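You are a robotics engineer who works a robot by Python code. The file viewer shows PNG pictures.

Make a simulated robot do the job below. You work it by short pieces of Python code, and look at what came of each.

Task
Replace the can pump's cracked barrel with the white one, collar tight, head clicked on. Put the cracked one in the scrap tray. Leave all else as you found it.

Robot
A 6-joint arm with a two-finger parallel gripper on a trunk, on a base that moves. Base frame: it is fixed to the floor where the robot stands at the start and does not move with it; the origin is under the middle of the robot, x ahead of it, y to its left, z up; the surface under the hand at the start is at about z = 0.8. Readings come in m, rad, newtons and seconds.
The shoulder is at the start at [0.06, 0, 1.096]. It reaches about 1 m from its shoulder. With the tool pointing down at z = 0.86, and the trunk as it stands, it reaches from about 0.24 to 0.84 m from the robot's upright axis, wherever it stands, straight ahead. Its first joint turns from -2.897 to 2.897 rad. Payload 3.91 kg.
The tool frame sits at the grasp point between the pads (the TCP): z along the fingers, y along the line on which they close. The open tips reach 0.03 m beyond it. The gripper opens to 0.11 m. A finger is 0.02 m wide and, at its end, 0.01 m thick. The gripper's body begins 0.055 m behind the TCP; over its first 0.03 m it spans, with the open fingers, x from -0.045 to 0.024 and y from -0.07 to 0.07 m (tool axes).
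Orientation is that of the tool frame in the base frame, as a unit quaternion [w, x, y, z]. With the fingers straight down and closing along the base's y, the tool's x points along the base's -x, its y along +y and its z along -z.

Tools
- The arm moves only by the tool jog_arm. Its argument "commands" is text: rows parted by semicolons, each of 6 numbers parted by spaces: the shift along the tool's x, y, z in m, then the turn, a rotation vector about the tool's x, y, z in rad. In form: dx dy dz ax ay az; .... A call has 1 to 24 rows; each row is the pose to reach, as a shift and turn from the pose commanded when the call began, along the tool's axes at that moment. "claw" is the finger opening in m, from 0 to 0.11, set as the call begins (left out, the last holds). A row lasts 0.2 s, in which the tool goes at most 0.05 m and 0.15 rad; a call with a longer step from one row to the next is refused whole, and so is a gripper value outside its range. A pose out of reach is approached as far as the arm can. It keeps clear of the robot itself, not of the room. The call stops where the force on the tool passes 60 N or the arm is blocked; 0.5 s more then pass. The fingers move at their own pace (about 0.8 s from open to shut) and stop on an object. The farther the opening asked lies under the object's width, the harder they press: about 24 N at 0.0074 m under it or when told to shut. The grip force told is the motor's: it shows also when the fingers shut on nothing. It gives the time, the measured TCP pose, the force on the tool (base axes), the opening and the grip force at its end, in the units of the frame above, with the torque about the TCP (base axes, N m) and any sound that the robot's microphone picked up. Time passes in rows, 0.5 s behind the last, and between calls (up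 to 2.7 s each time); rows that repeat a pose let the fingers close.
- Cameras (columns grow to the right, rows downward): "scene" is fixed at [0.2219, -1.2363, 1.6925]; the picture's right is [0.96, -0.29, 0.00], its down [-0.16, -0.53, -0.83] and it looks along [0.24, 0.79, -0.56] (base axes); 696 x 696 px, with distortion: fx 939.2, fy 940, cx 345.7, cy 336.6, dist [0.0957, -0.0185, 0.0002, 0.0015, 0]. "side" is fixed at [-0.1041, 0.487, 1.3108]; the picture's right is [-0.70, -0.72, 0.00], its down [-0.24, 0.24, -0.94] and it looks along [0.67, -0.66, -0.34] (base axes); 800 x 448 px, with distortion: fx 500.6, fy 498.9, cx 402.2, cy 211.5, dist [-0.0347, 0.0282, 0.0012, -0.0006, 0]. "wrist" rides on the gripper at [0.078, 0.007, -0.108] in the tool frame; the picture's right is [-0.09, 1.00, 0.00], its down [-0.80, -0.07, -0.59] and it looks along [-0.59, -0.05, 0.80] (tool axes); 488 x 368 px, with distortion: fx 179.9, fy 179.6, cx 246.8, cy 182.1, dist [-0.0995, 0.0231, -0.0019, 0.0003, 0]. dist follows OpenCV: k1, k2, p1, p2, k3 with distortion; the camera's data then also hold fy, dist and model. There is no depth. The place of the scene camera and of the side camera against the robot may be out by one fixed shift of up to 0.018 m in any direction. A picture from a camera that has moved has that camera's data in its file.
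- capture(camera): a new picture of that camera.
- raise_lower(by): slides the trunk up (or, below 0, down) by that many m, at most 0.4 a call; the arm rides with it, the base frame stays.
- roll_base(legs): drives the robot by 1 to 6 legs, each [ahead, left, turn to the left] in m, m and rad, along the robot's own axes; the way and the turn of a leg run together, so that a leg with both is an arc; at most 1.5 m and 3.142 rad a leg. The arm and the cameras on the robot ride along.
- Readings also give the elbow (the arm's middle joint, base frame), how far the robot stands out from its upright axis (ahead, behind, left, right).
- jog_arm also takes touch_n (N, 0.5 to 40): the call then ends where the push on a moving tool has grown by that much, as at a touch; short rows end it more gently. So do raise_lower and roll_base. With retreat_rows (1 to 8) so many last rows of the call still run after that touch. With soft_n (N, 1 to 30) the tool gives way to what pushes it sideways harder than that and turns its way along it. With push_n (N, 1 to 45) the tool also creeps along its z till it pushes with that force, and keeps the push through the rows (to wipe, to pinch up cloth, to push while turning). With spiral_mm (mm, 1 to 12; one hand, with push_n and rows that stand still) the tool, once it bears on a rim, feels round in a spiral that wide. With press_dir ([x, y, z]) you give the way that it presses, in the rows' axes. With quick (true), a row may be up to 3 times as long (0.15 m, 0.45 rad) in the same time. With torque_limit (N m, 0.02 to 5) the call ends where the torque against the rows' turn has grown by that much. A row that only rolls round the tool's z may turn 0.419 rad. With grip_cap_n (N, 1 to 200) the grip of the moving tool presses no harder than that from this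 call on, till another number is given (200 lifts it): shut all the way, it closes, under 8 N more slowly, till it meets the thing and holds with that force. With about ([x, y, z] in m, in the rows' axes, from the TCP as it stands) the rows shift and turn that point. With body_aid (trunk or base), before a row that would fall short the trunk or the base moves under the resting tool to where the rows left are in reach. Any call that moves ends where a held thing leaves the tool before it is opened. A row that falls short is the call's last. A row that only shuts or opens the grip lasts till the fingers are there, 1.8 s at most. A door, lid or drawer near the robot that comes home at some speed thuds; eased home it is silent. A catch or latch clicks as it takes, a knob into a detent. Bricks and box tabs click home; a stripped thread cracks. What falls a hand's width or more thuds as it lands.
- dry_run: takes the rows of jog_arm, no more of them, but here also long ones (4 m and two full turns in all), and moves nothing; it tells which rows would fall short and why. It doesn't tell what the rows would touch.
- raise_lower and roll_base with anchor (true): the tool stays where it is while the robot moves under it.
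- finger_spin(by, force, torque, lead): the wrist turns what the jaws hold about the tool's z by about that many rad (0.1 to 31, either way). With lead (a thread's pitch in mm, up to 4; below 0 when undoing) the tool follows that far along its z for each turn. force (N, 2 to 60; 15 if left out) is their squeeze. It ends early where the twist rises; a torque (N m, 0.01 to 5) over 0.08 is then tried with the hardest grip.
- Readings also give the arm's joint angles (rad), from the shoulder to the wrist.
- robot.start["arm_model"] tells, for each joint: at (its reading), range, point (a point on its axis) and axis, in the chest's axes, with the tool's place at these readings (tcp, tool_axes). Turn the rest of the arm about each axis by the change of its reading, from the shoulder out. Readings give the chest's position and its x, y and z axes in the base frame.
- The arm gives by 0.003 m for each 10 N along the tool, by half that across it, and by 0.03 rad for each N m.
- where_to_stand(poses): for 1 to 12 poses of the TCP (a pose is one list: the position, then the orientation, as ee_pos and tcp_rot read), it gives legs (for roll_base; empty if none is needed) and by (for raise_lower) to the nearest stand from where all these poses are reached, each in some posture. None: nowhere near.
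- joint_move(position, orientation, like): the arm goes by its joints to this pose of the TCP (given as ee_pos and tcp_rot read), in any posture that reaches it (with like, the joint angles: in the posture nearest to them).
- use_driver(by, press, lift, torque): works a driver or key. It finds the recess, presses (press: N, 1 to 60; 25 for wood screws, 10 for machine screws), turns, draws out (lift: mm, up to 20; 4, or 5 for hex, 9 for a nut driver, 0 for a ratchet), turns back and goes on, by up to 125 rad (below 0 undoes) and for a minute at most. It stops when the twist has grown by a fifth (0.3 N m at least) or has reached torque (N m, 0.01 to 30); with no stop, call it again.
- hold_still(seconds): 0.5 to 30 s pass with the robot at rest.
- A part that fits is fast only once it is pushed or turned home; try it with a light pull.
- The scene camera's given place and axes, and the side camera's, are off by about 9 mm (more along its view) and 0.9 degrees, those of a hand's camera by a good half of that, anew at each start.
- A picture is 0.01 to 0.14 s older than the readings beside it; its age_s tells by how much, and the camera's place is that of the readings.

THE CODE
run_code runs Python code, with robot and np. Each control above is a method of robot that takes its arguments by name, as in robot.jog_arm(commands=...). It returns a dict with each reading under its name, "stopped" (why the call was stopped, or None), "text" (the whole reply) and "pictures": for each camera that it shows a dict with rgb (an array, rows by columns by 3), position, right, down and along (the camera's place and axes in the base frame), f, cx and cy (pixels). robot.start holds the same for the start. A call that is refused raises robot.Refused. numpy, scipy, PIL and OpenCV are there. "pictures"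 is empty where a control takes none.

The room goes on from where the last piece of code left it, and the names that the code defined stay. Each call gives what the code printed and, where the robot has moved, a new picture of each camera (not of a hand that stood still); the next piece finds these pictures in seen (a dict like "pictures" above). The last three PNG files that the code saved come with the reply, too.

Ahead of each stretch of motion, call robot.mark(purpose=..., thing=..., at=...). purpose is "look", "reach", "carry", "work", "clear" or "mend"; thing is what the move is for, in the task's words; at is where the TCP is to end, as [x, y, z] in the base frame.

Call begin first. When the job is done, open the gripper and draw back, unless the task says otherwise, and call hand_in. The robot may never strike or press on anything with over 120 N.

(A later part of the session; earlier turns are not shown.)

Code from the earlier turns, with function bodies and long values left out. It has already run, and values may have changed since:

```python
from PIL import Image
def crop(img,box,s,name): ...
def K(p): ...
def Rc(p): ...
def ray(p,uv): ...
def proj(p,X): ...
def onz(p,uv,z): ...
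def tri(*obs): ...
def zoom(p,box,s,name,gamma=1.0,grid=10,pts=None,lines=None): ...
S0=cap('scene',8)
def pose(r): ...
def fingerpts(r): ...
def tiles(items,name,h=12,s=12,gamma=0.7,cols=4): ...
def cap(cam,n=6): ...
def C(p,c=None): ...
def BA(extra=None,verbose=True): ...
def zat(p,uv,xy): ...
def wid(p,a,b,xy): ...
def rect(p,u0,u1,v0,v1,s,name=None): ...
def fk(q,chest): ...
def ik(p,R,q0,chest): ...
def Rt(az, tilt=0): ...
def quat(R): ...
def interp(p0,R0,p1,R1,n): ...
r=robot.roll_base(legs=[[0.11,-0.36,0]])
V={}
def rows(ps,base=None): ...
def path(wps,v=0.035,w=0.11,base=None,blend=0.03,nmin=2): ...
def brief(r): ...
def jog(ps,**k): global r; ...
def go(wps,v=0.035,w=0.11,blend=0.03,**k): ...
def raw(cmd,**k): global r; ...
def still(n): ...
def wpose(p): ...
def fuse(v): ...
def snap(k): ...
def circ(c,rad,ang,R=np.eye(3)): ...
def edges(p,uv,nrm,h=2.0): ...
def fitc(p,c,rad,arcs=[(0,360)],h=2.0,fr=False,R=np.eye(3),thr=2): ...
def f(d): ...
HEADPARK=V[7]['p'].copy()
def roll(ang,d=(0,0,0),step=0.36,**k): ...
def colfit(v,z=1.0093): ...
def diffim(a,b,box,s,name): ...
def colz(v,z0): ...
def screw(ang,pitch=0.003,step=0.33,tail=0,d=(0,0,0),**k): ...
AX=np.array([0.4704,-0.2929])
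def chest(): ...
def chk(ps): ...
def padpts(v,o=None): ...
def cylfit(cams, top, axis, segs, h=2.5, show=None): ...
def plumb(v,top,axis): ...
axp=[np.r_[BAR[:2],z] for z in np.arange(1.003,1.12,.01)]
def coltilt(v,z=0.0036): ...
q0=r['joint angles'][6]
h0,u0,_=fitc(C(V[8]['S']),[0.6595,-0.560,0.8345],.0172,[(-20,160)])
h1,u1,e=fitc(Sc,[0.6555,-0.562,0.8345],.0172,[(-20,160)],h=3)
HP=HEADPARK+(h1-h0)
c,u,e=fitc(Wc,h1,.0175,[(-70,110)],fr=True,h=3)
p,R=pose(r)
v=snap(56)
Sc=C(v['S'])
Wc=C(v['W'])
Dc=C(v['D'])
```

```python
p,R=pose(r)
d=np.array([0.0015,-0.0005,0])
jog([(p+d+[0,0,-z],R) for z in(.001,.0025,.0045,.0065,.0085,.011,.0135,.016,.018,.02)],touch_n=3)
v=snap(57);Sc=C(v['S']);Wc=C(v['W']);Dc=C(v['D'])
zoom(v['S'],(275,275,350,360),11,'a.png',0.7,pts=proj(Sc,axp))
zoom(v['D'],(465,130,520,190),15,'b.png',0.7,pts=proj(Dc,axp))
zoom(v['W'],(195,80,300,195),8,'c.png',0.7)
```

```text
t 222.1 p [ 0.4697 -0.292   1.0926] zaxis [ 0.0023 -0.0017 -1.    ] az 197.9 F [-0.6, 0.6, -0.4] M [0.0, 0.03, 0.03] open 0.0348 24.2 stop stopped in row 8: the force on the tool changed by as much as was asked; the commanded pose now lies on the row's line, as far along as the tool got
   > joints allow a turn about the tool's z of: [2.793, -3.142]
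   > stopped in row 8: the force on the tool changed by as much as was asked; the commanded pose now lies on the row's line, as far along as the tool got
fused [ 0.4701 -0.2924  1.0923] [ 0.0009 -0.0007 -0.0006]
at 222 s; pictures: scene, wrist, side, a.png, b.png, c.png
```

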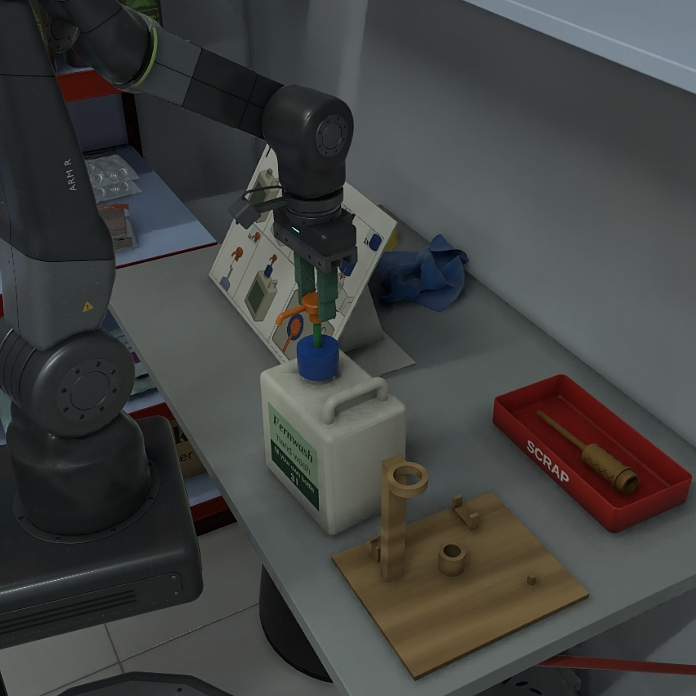

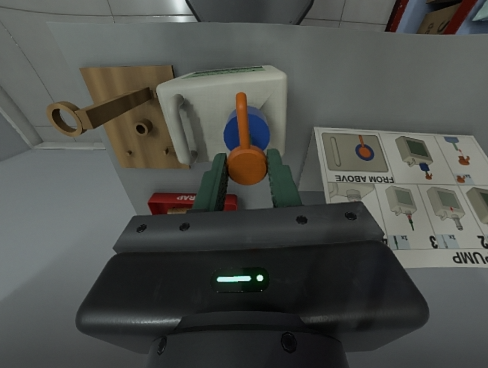

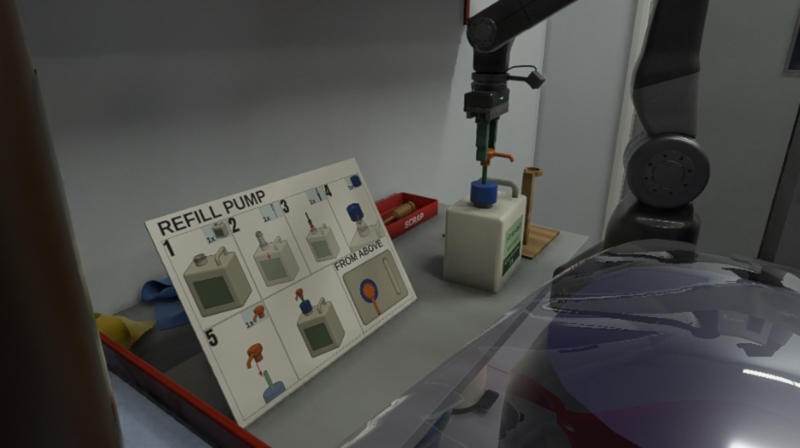

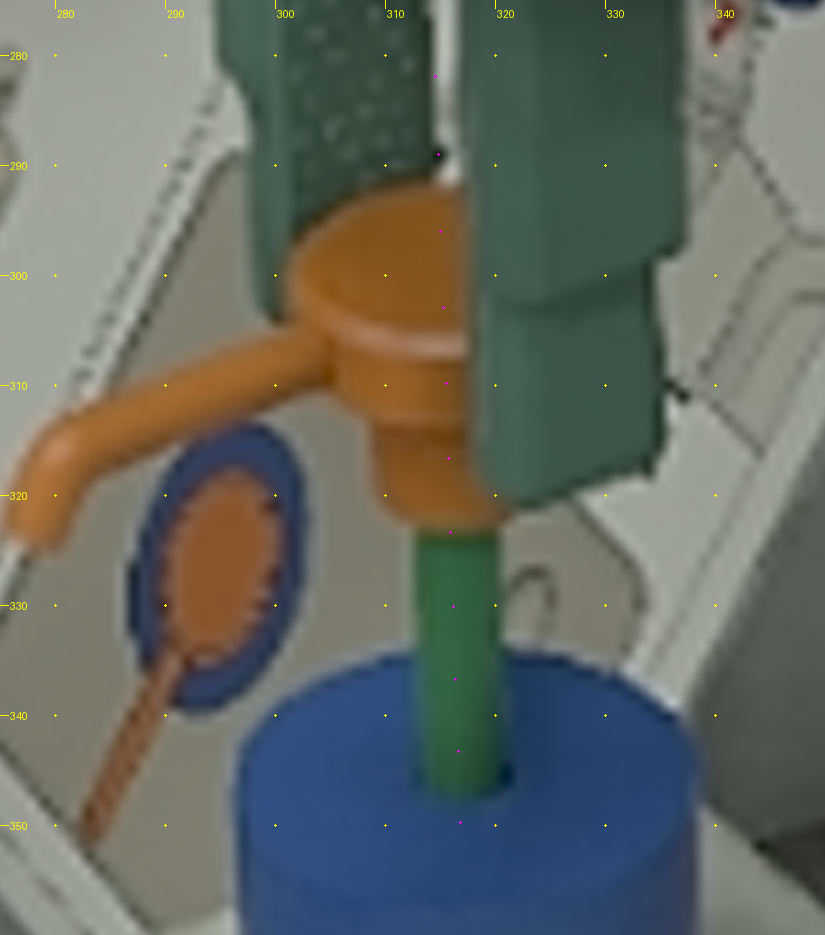

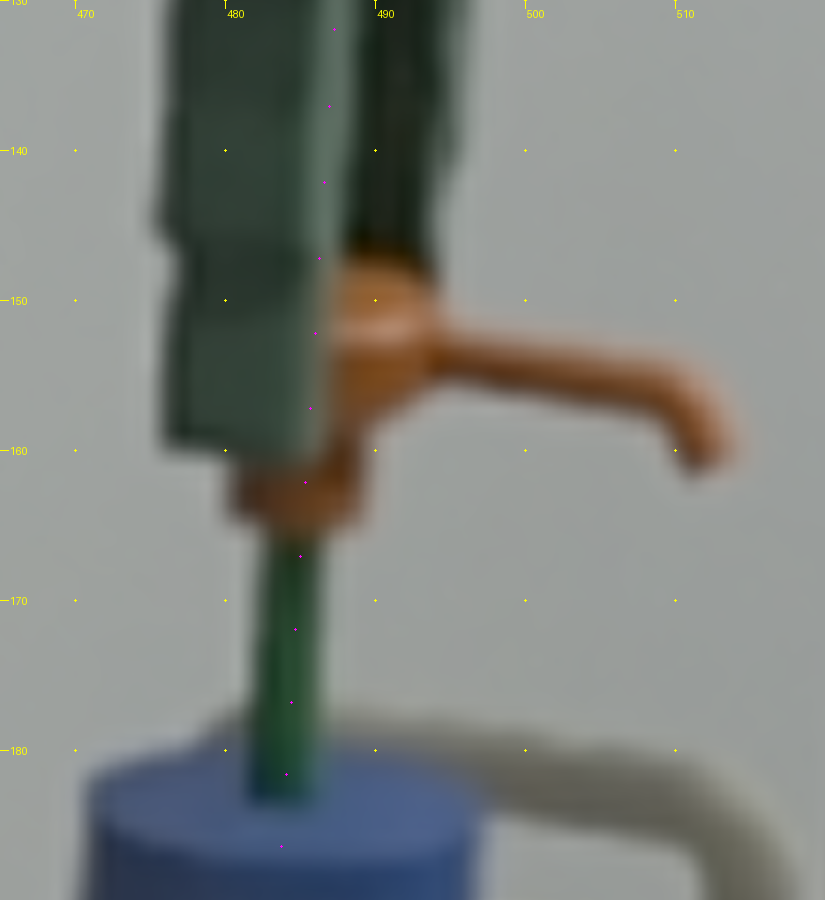

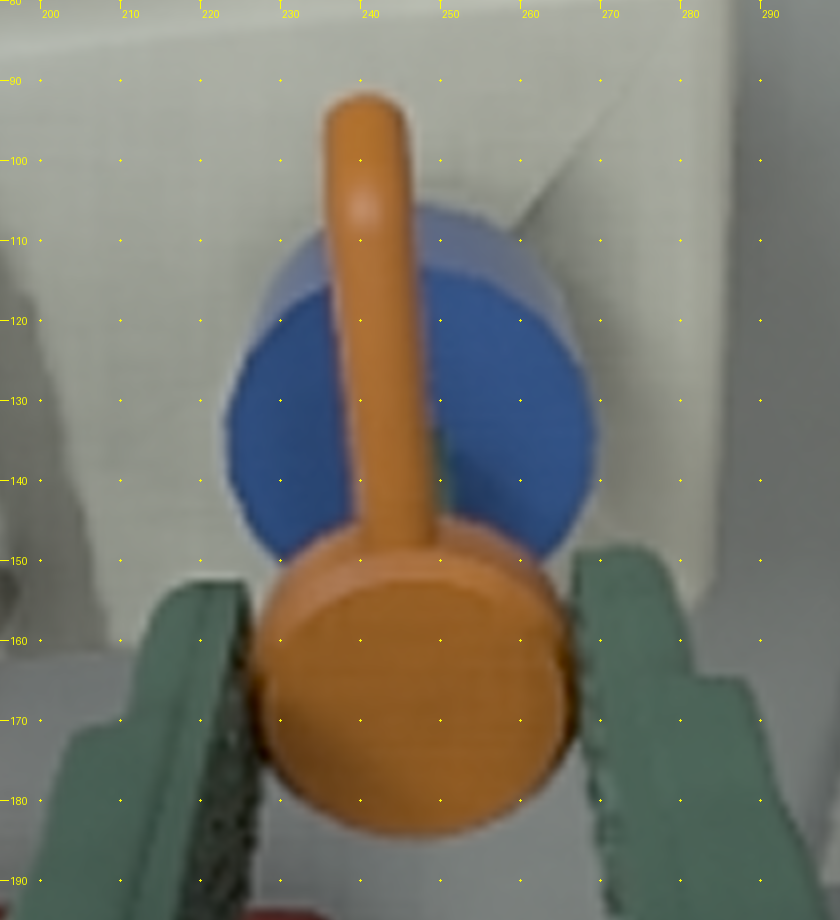

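```python
robot.mark(purpose='work',thing='pump head',at=[*AX,1.083])
p,R=pose(r)
jog([(p+[0,0,-z],R) for z in list(np.arange(.0015,.0166,.0015))+[.0165,.0165]],touch_n=25)
v=snap(58);Sc=C(v['S']);Wc=C(v['W']);Dc=C(v['D'])
zoom(v['S'],(275,275,350,360),11,'a.png',0.7,pts=proj(Sc,axp))
zoom(v['D'],(465,130,520,190),15,'b.png',0.7,pts=proj(Dc,axp))
zoom(v['W'],(195,80,300,195),8,'c.png',0.7)
```

```text
t 224.8 p [ 0.4697 -0.2903  1.0832] zaxis [ 0.0046 -0.0033 -1.    ] az 197.9 F [-0.5, -1.0, 21.3] M [0.0, 0.03, 0.01] open 0.0348 24.6 stop None
   > mean force: [-0.91, -0.37, 20.42]
   > joints allow a turn about the tool's z of: [2.793, -3.142]
   > heard: snap
fused [ 0.4701 -0.2913  1.0826] [ 0.0007 -0.0021 -0.0012]
at 225 s; pictures: scene, wrist, side, a.png, b.png, c.png
```

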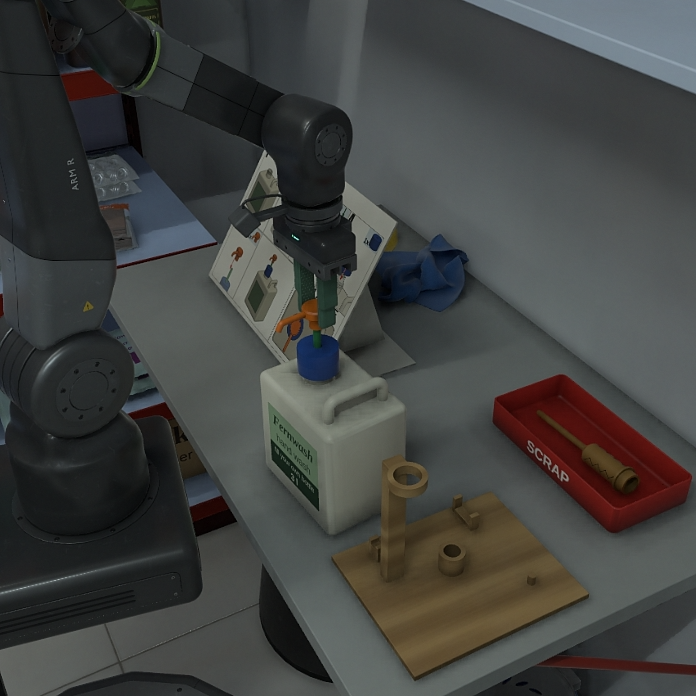

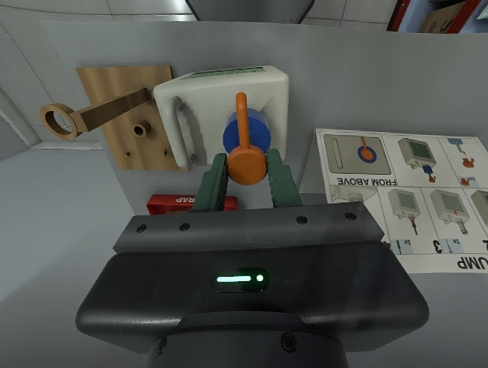

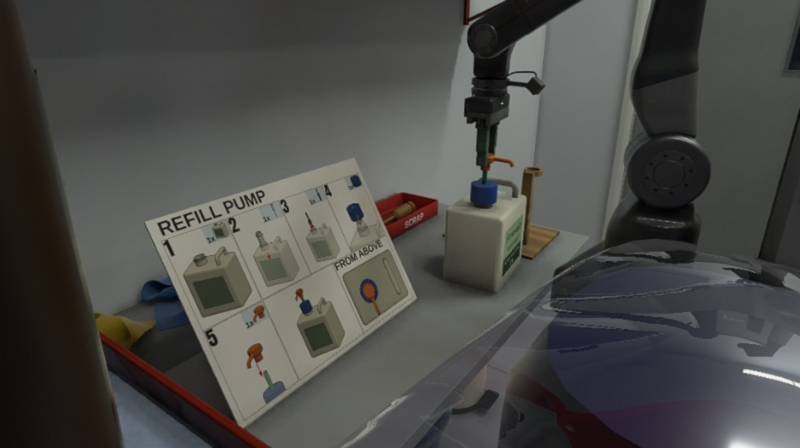

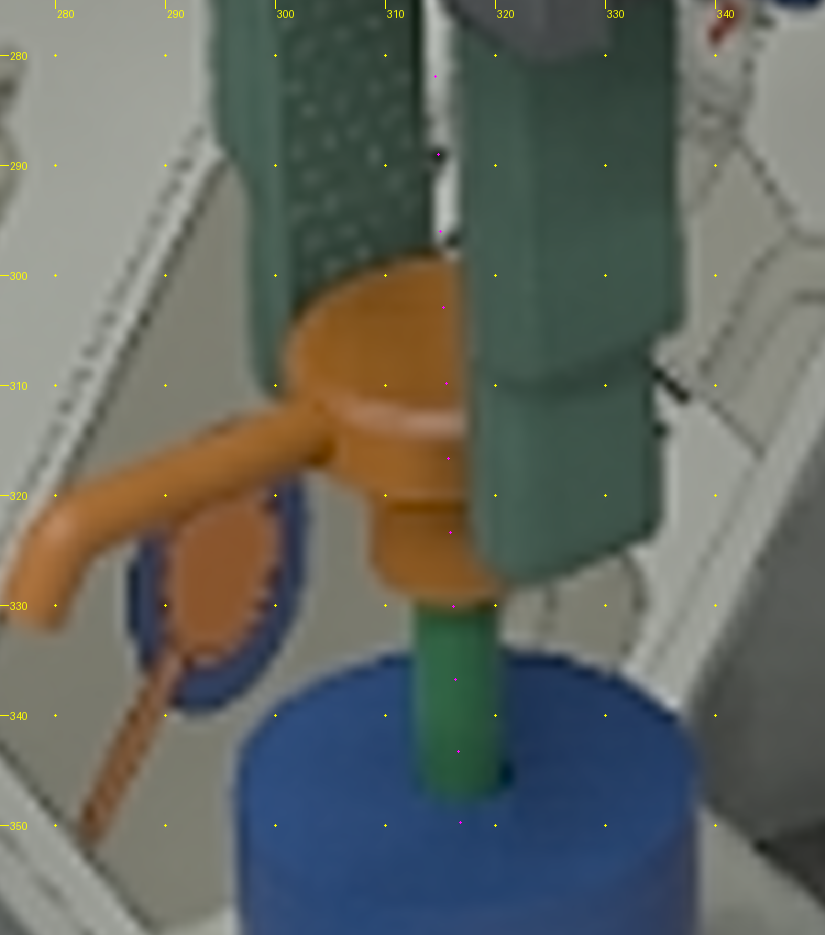

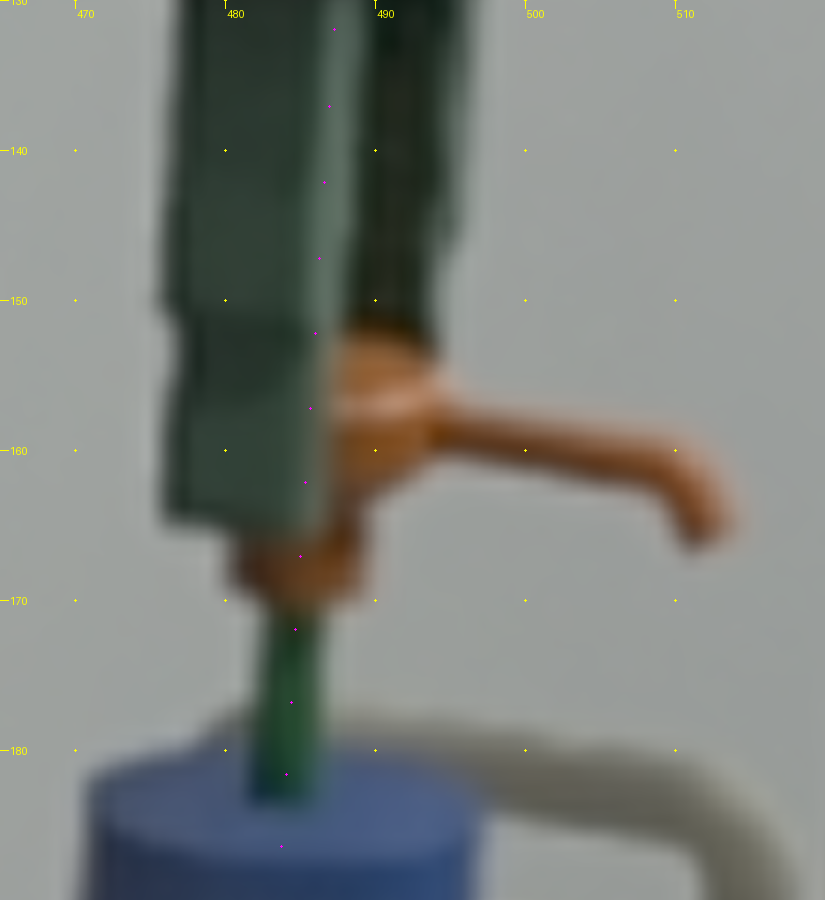

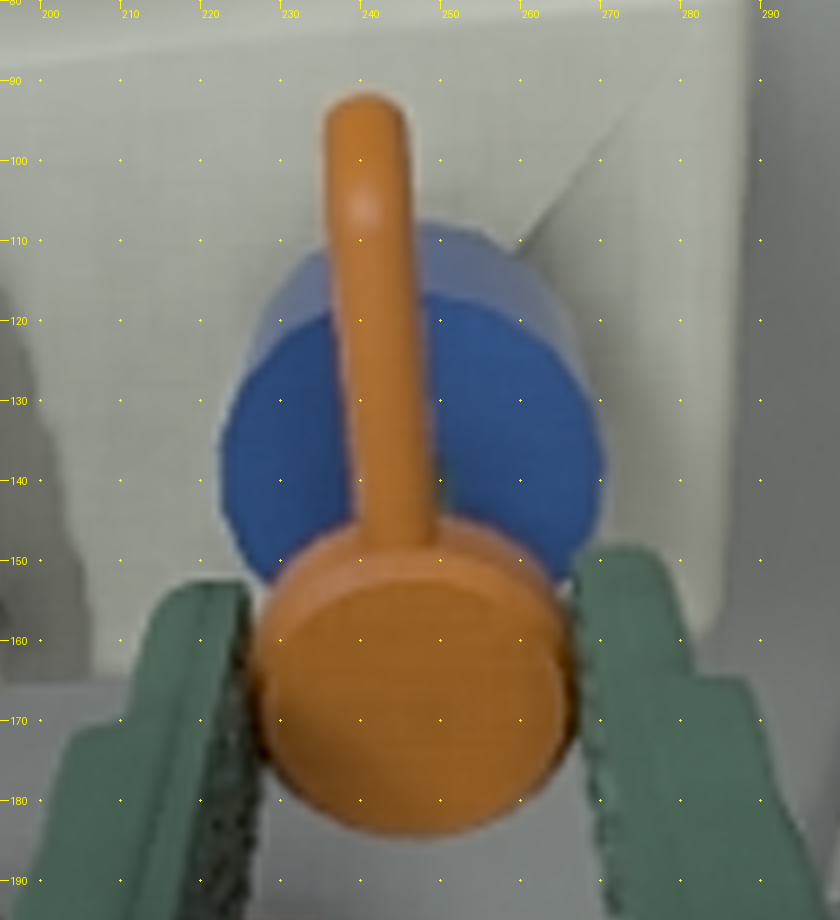

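```python
raw('0 0 -0.002 0 0 0; 0 0 -0.0045 0 0 0; 0 0 -0.0062 0 0 0')
raw('; '.join('0 0 %.4f 0 0 0'%-z for z in np.arange(.0005,.0051,.0005)),touch_n=2.5)
v=snap(59);Sc=C(v['S'])
zoom(v['S'],(275,275,350,360),11,'a.png',0.7,pts=proj(Sc,axp))
```

```text
t 225.7 p [ 0.4695 -0.2905  1.0835] zaxis [ 0.0023 -0.0017 -1.    ] az 197.9 F [-0.9, 0.2, 0.7] M [-0.01, 0.02, 0.02] open 0.0348 24.0 stop None
   > joints allow a turn about the tool's z of: [2.793, -3.142]
t 227.9 p [ 0.4702 -0.2917  1.086 ] zaxis [ 0.0023 -0.0017 -1.    ] az 197.9 F [-0.9, 0.5, -1.5] M [0.0, -0.02, -0.02] open 0.0348 24.0 stop stopped in row 9: the force on the tool changed by as much as was asked; the commanded pose now lies on the row's line, as far along as the tool got
   > joints allow a turn about the tool's z of: [2.793, -3.142]
   > stopped in row 9: the force on the tool changed by as much as was asked; the commanded pose now lies on the row's line, as far along as the tool got
fused [ 0.4707 -0.2919  1.0867] [ 0.0011 -0.0003  0.0014]
at 228 s; pictures: scene, wrist, side, a.png
```

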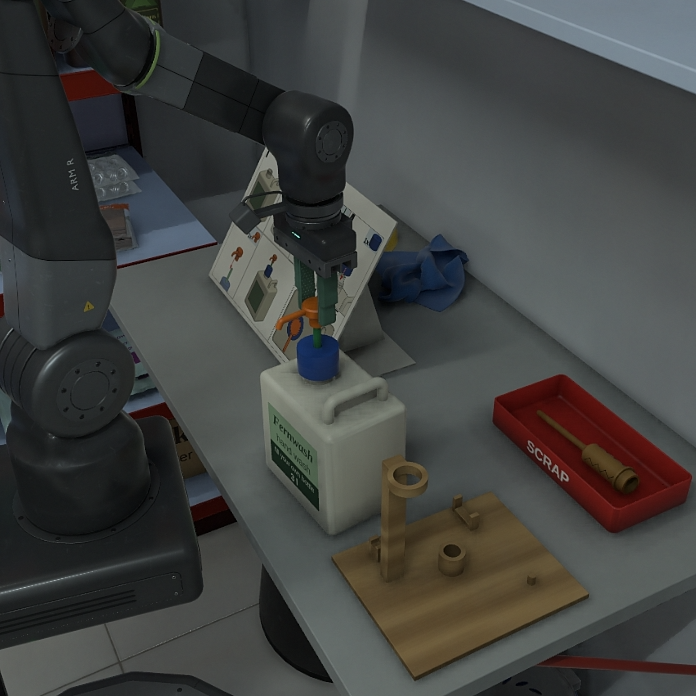

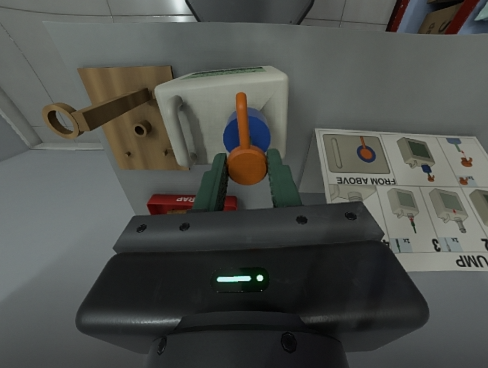

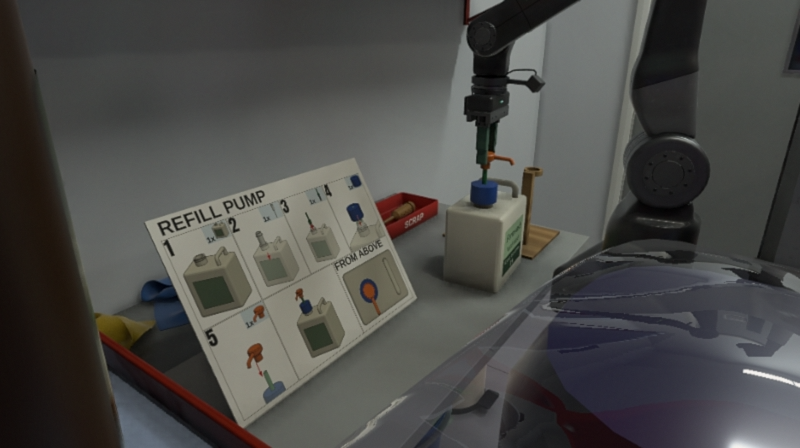

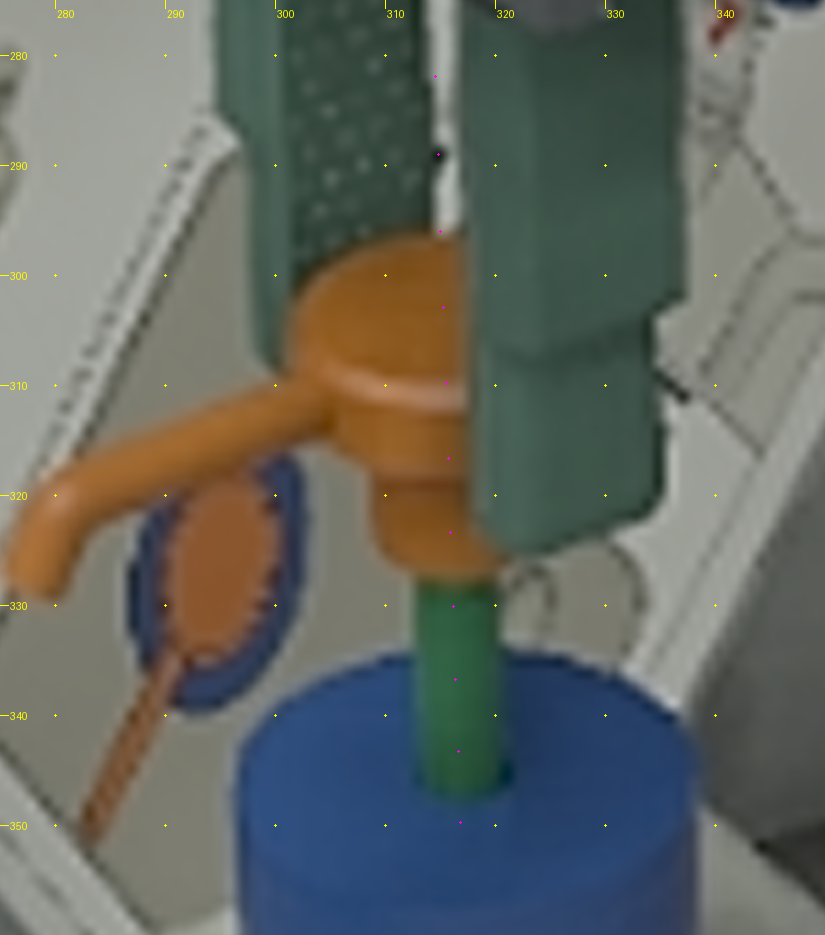

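```python
raw('0 0 0.0015 0 0 0; 0 0 0.003 0 0 0')
robot.mark(purpose='clear',thing='pump head',at=[0.44,-0.24,1.21])
raw(still(1),claw=0.09)
p,R=pose(r)
go([(p+[0,0,.08],None),([0.44,-0.24,1.21],None)],v=0.03,blend=0.03)
v=snap(60);Sc=C(v['S'])
fitc(C(V[1]['S']),[*AX,1.0675],.0172,[(50,165)]);fitc(Sc,[*AX,1.0675],.0172,[(50,165)])
print(colz(V[1],.974),colz(v,.974))
a=zoom(V[1]['S'],(265,285,355,390),7,None,0.7);b=zoom(v['S'],(265,285,355,390),7,None,0.7)
o=Image.new('RGB',(a.width*2,a.height));o.paste(a,(0,0));o.paste(b,(a.width,0));o.save('a.png')
diffim(v['S'],S0,(180,100,696,696),2,'b.png')
zoom(v['S'],(480,360,696,545),4,'c.png',0.7)
```

```text
t 229.3 p [ 0.4711 -0.2915  1.0843] zaxis [ 0.0023 -0.0017 -1.    ] az 197.9 F [-0.9, 0.7, 0.6] M [0.04, 0.04, -0.02] open 0.0348 24.3 stop None
   > joints allow a turn about the tool's z of: [2.793, -3.142]
t 230.2 p [ 0.4711 -0.2933  1.0827] zaxis [ 0.0023 -0.0017 -1.    ] az 197.9 F [-0.3, 0.5, -0.1] M [-0.01, -0.03, -0.01] open 0.0898 0.0 stop None
   > mean force: [-0.12, -0.18, 0.52]
   > joints allow a turn about the tool's z of: [2.793, -3.142]
t 232.1 p [ 0.4383 -0.238   1.2111] zaxis [ 0.0023 -0.0017 -1.    ] az 197.9 F [-0.1, -0.1, -0.3] M [0.01, 0.01, -0.01] open 0.0898 0.1 stop None
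   > joints allow a turn about the tool's z of: [2.618, -3.316]
fused [ 0.4387 -0.2387  1.2113] [ 0.0008 -0.0014  0.0004]
  fit [ 0.4718 -0.2907  1.0675] d 0.0344 px [316.01 305.62] n 20 rms 0.17
  fit [ 0.4716 -0.2906  1.0675] d 0.0344 px [315.86 305.58] n 22 rms 0.15
  fit [ 0.4712 -0.293   0.974 ] d 0.0528 px [318.09 368.19] n 13 rms 0.07
  fit [ 0.471  -0.2929  0.974 ] d 0.0528 px [317.92 368.16] n 13 rms 0.09
0.9738416576600679 0.9738416576600679
at 232 s; pictures: scene, wrist, side, a.png, b.png, c.png
```

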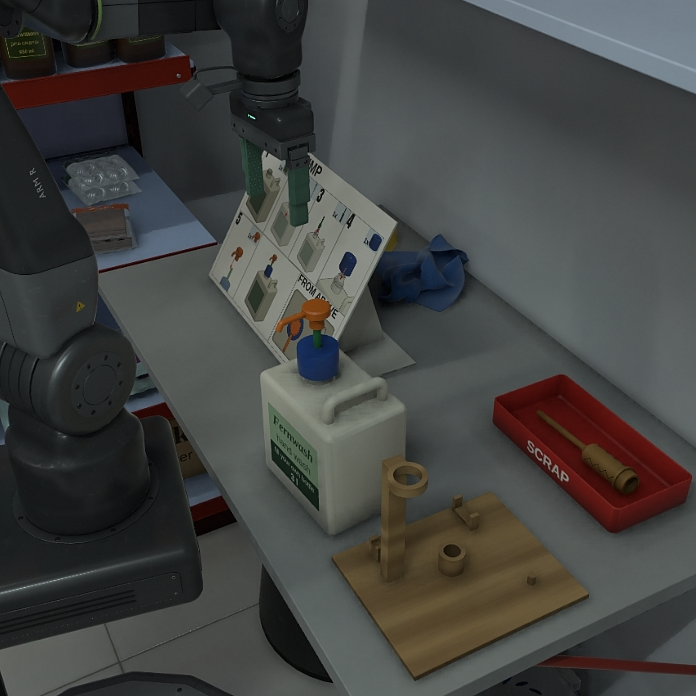

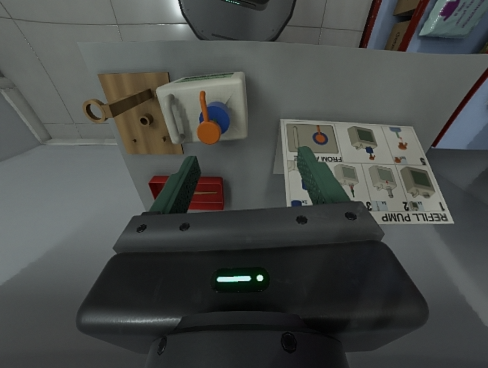

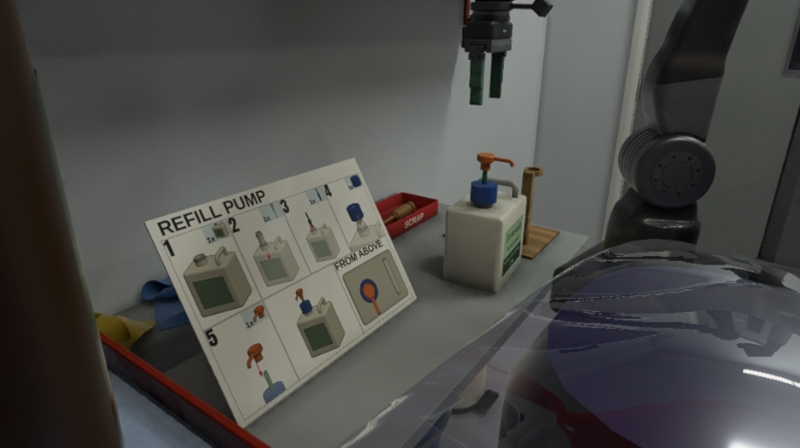

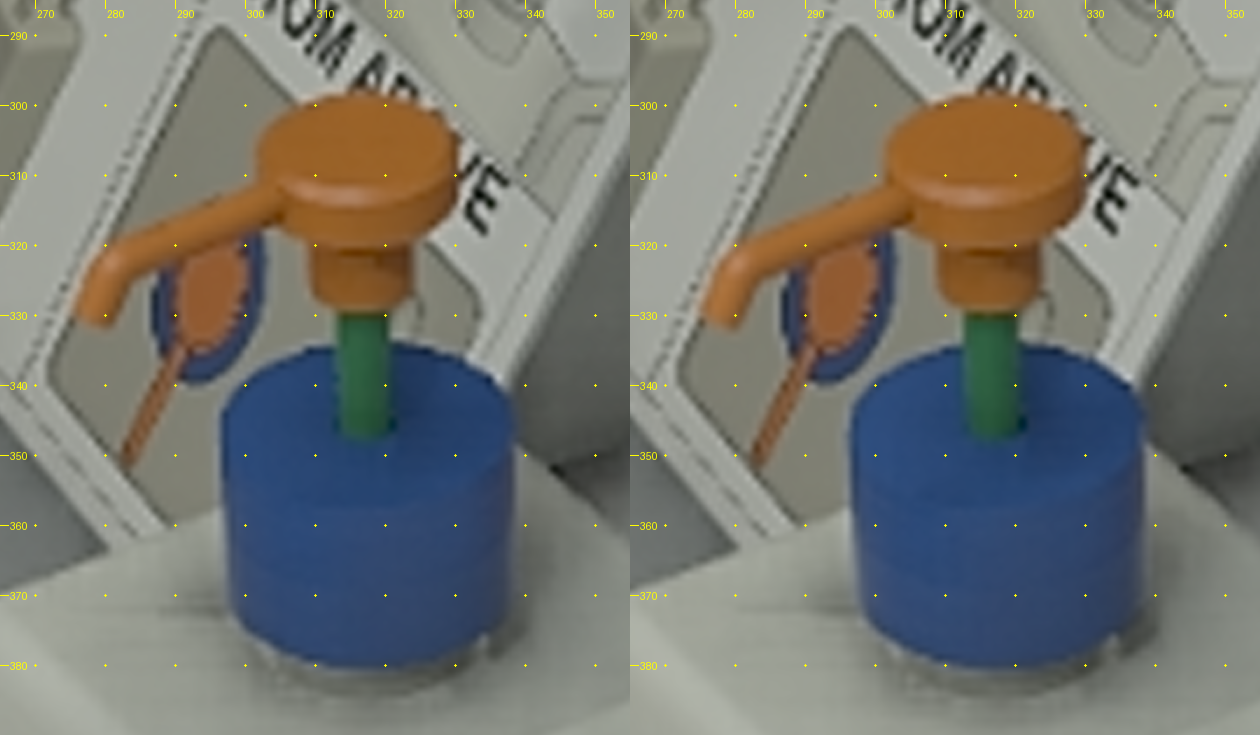

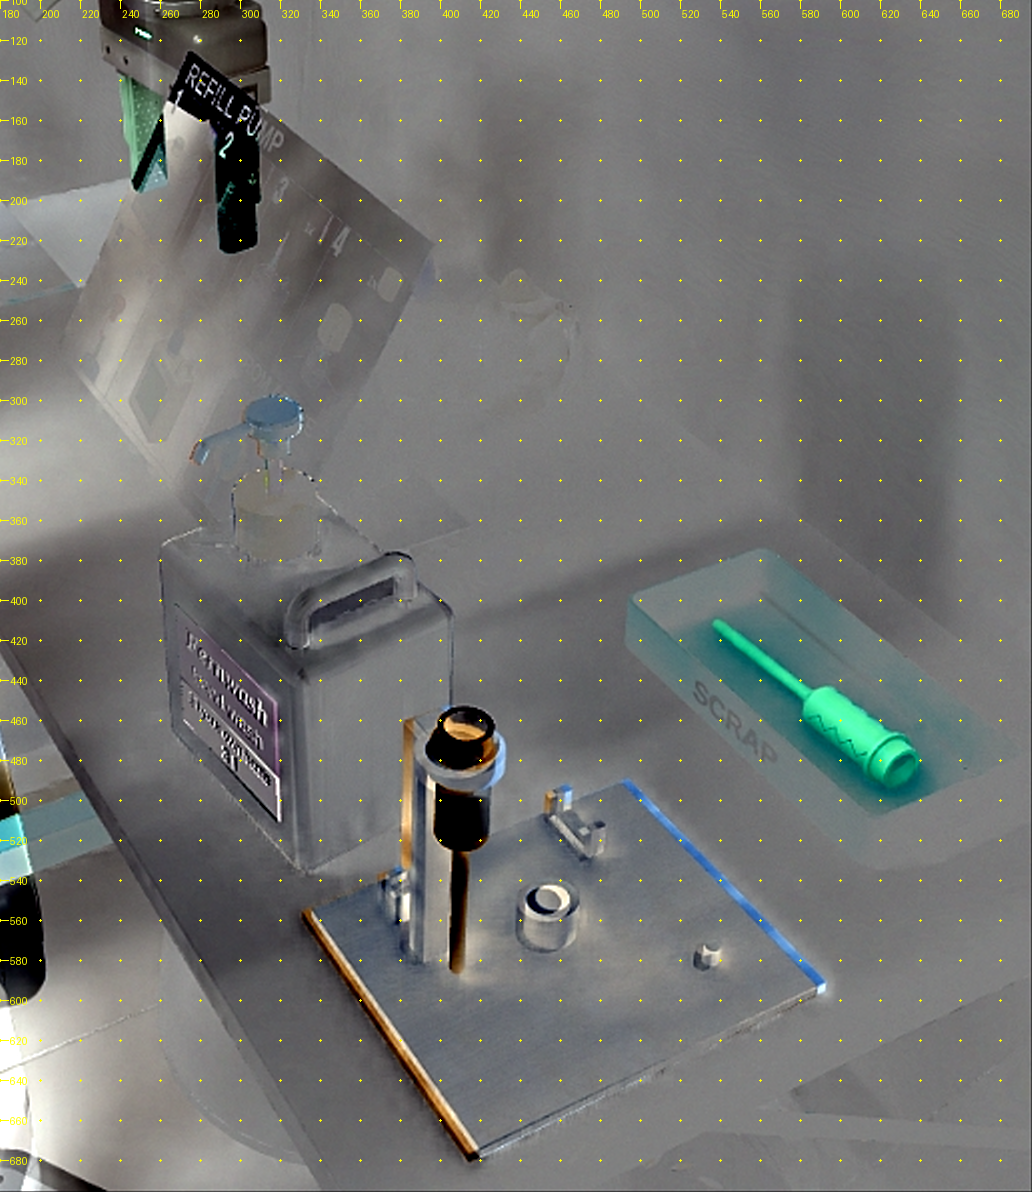

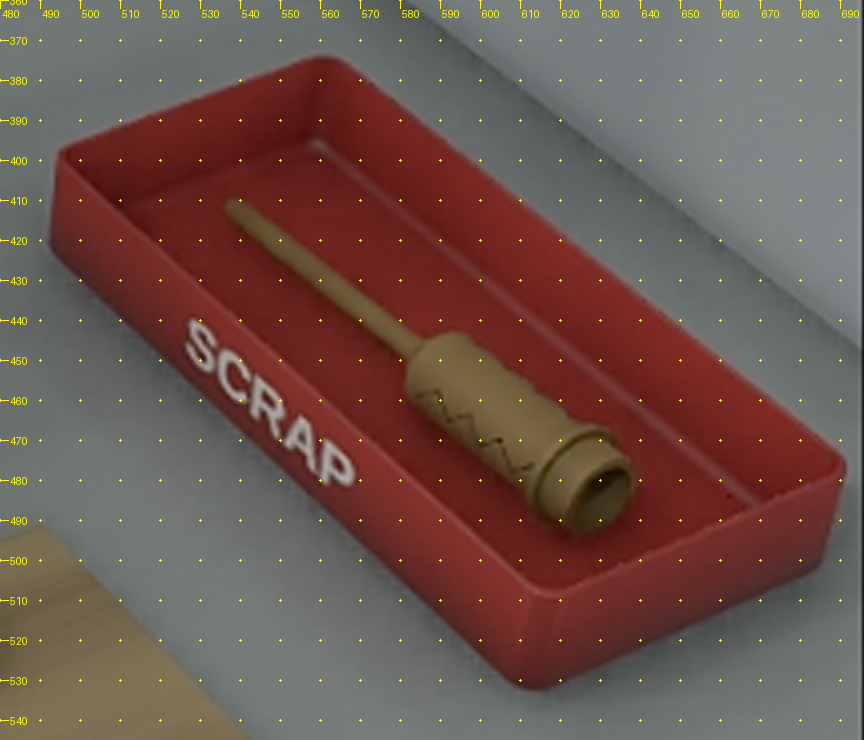

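Request:
hand_in()

```text
Handed in.
```

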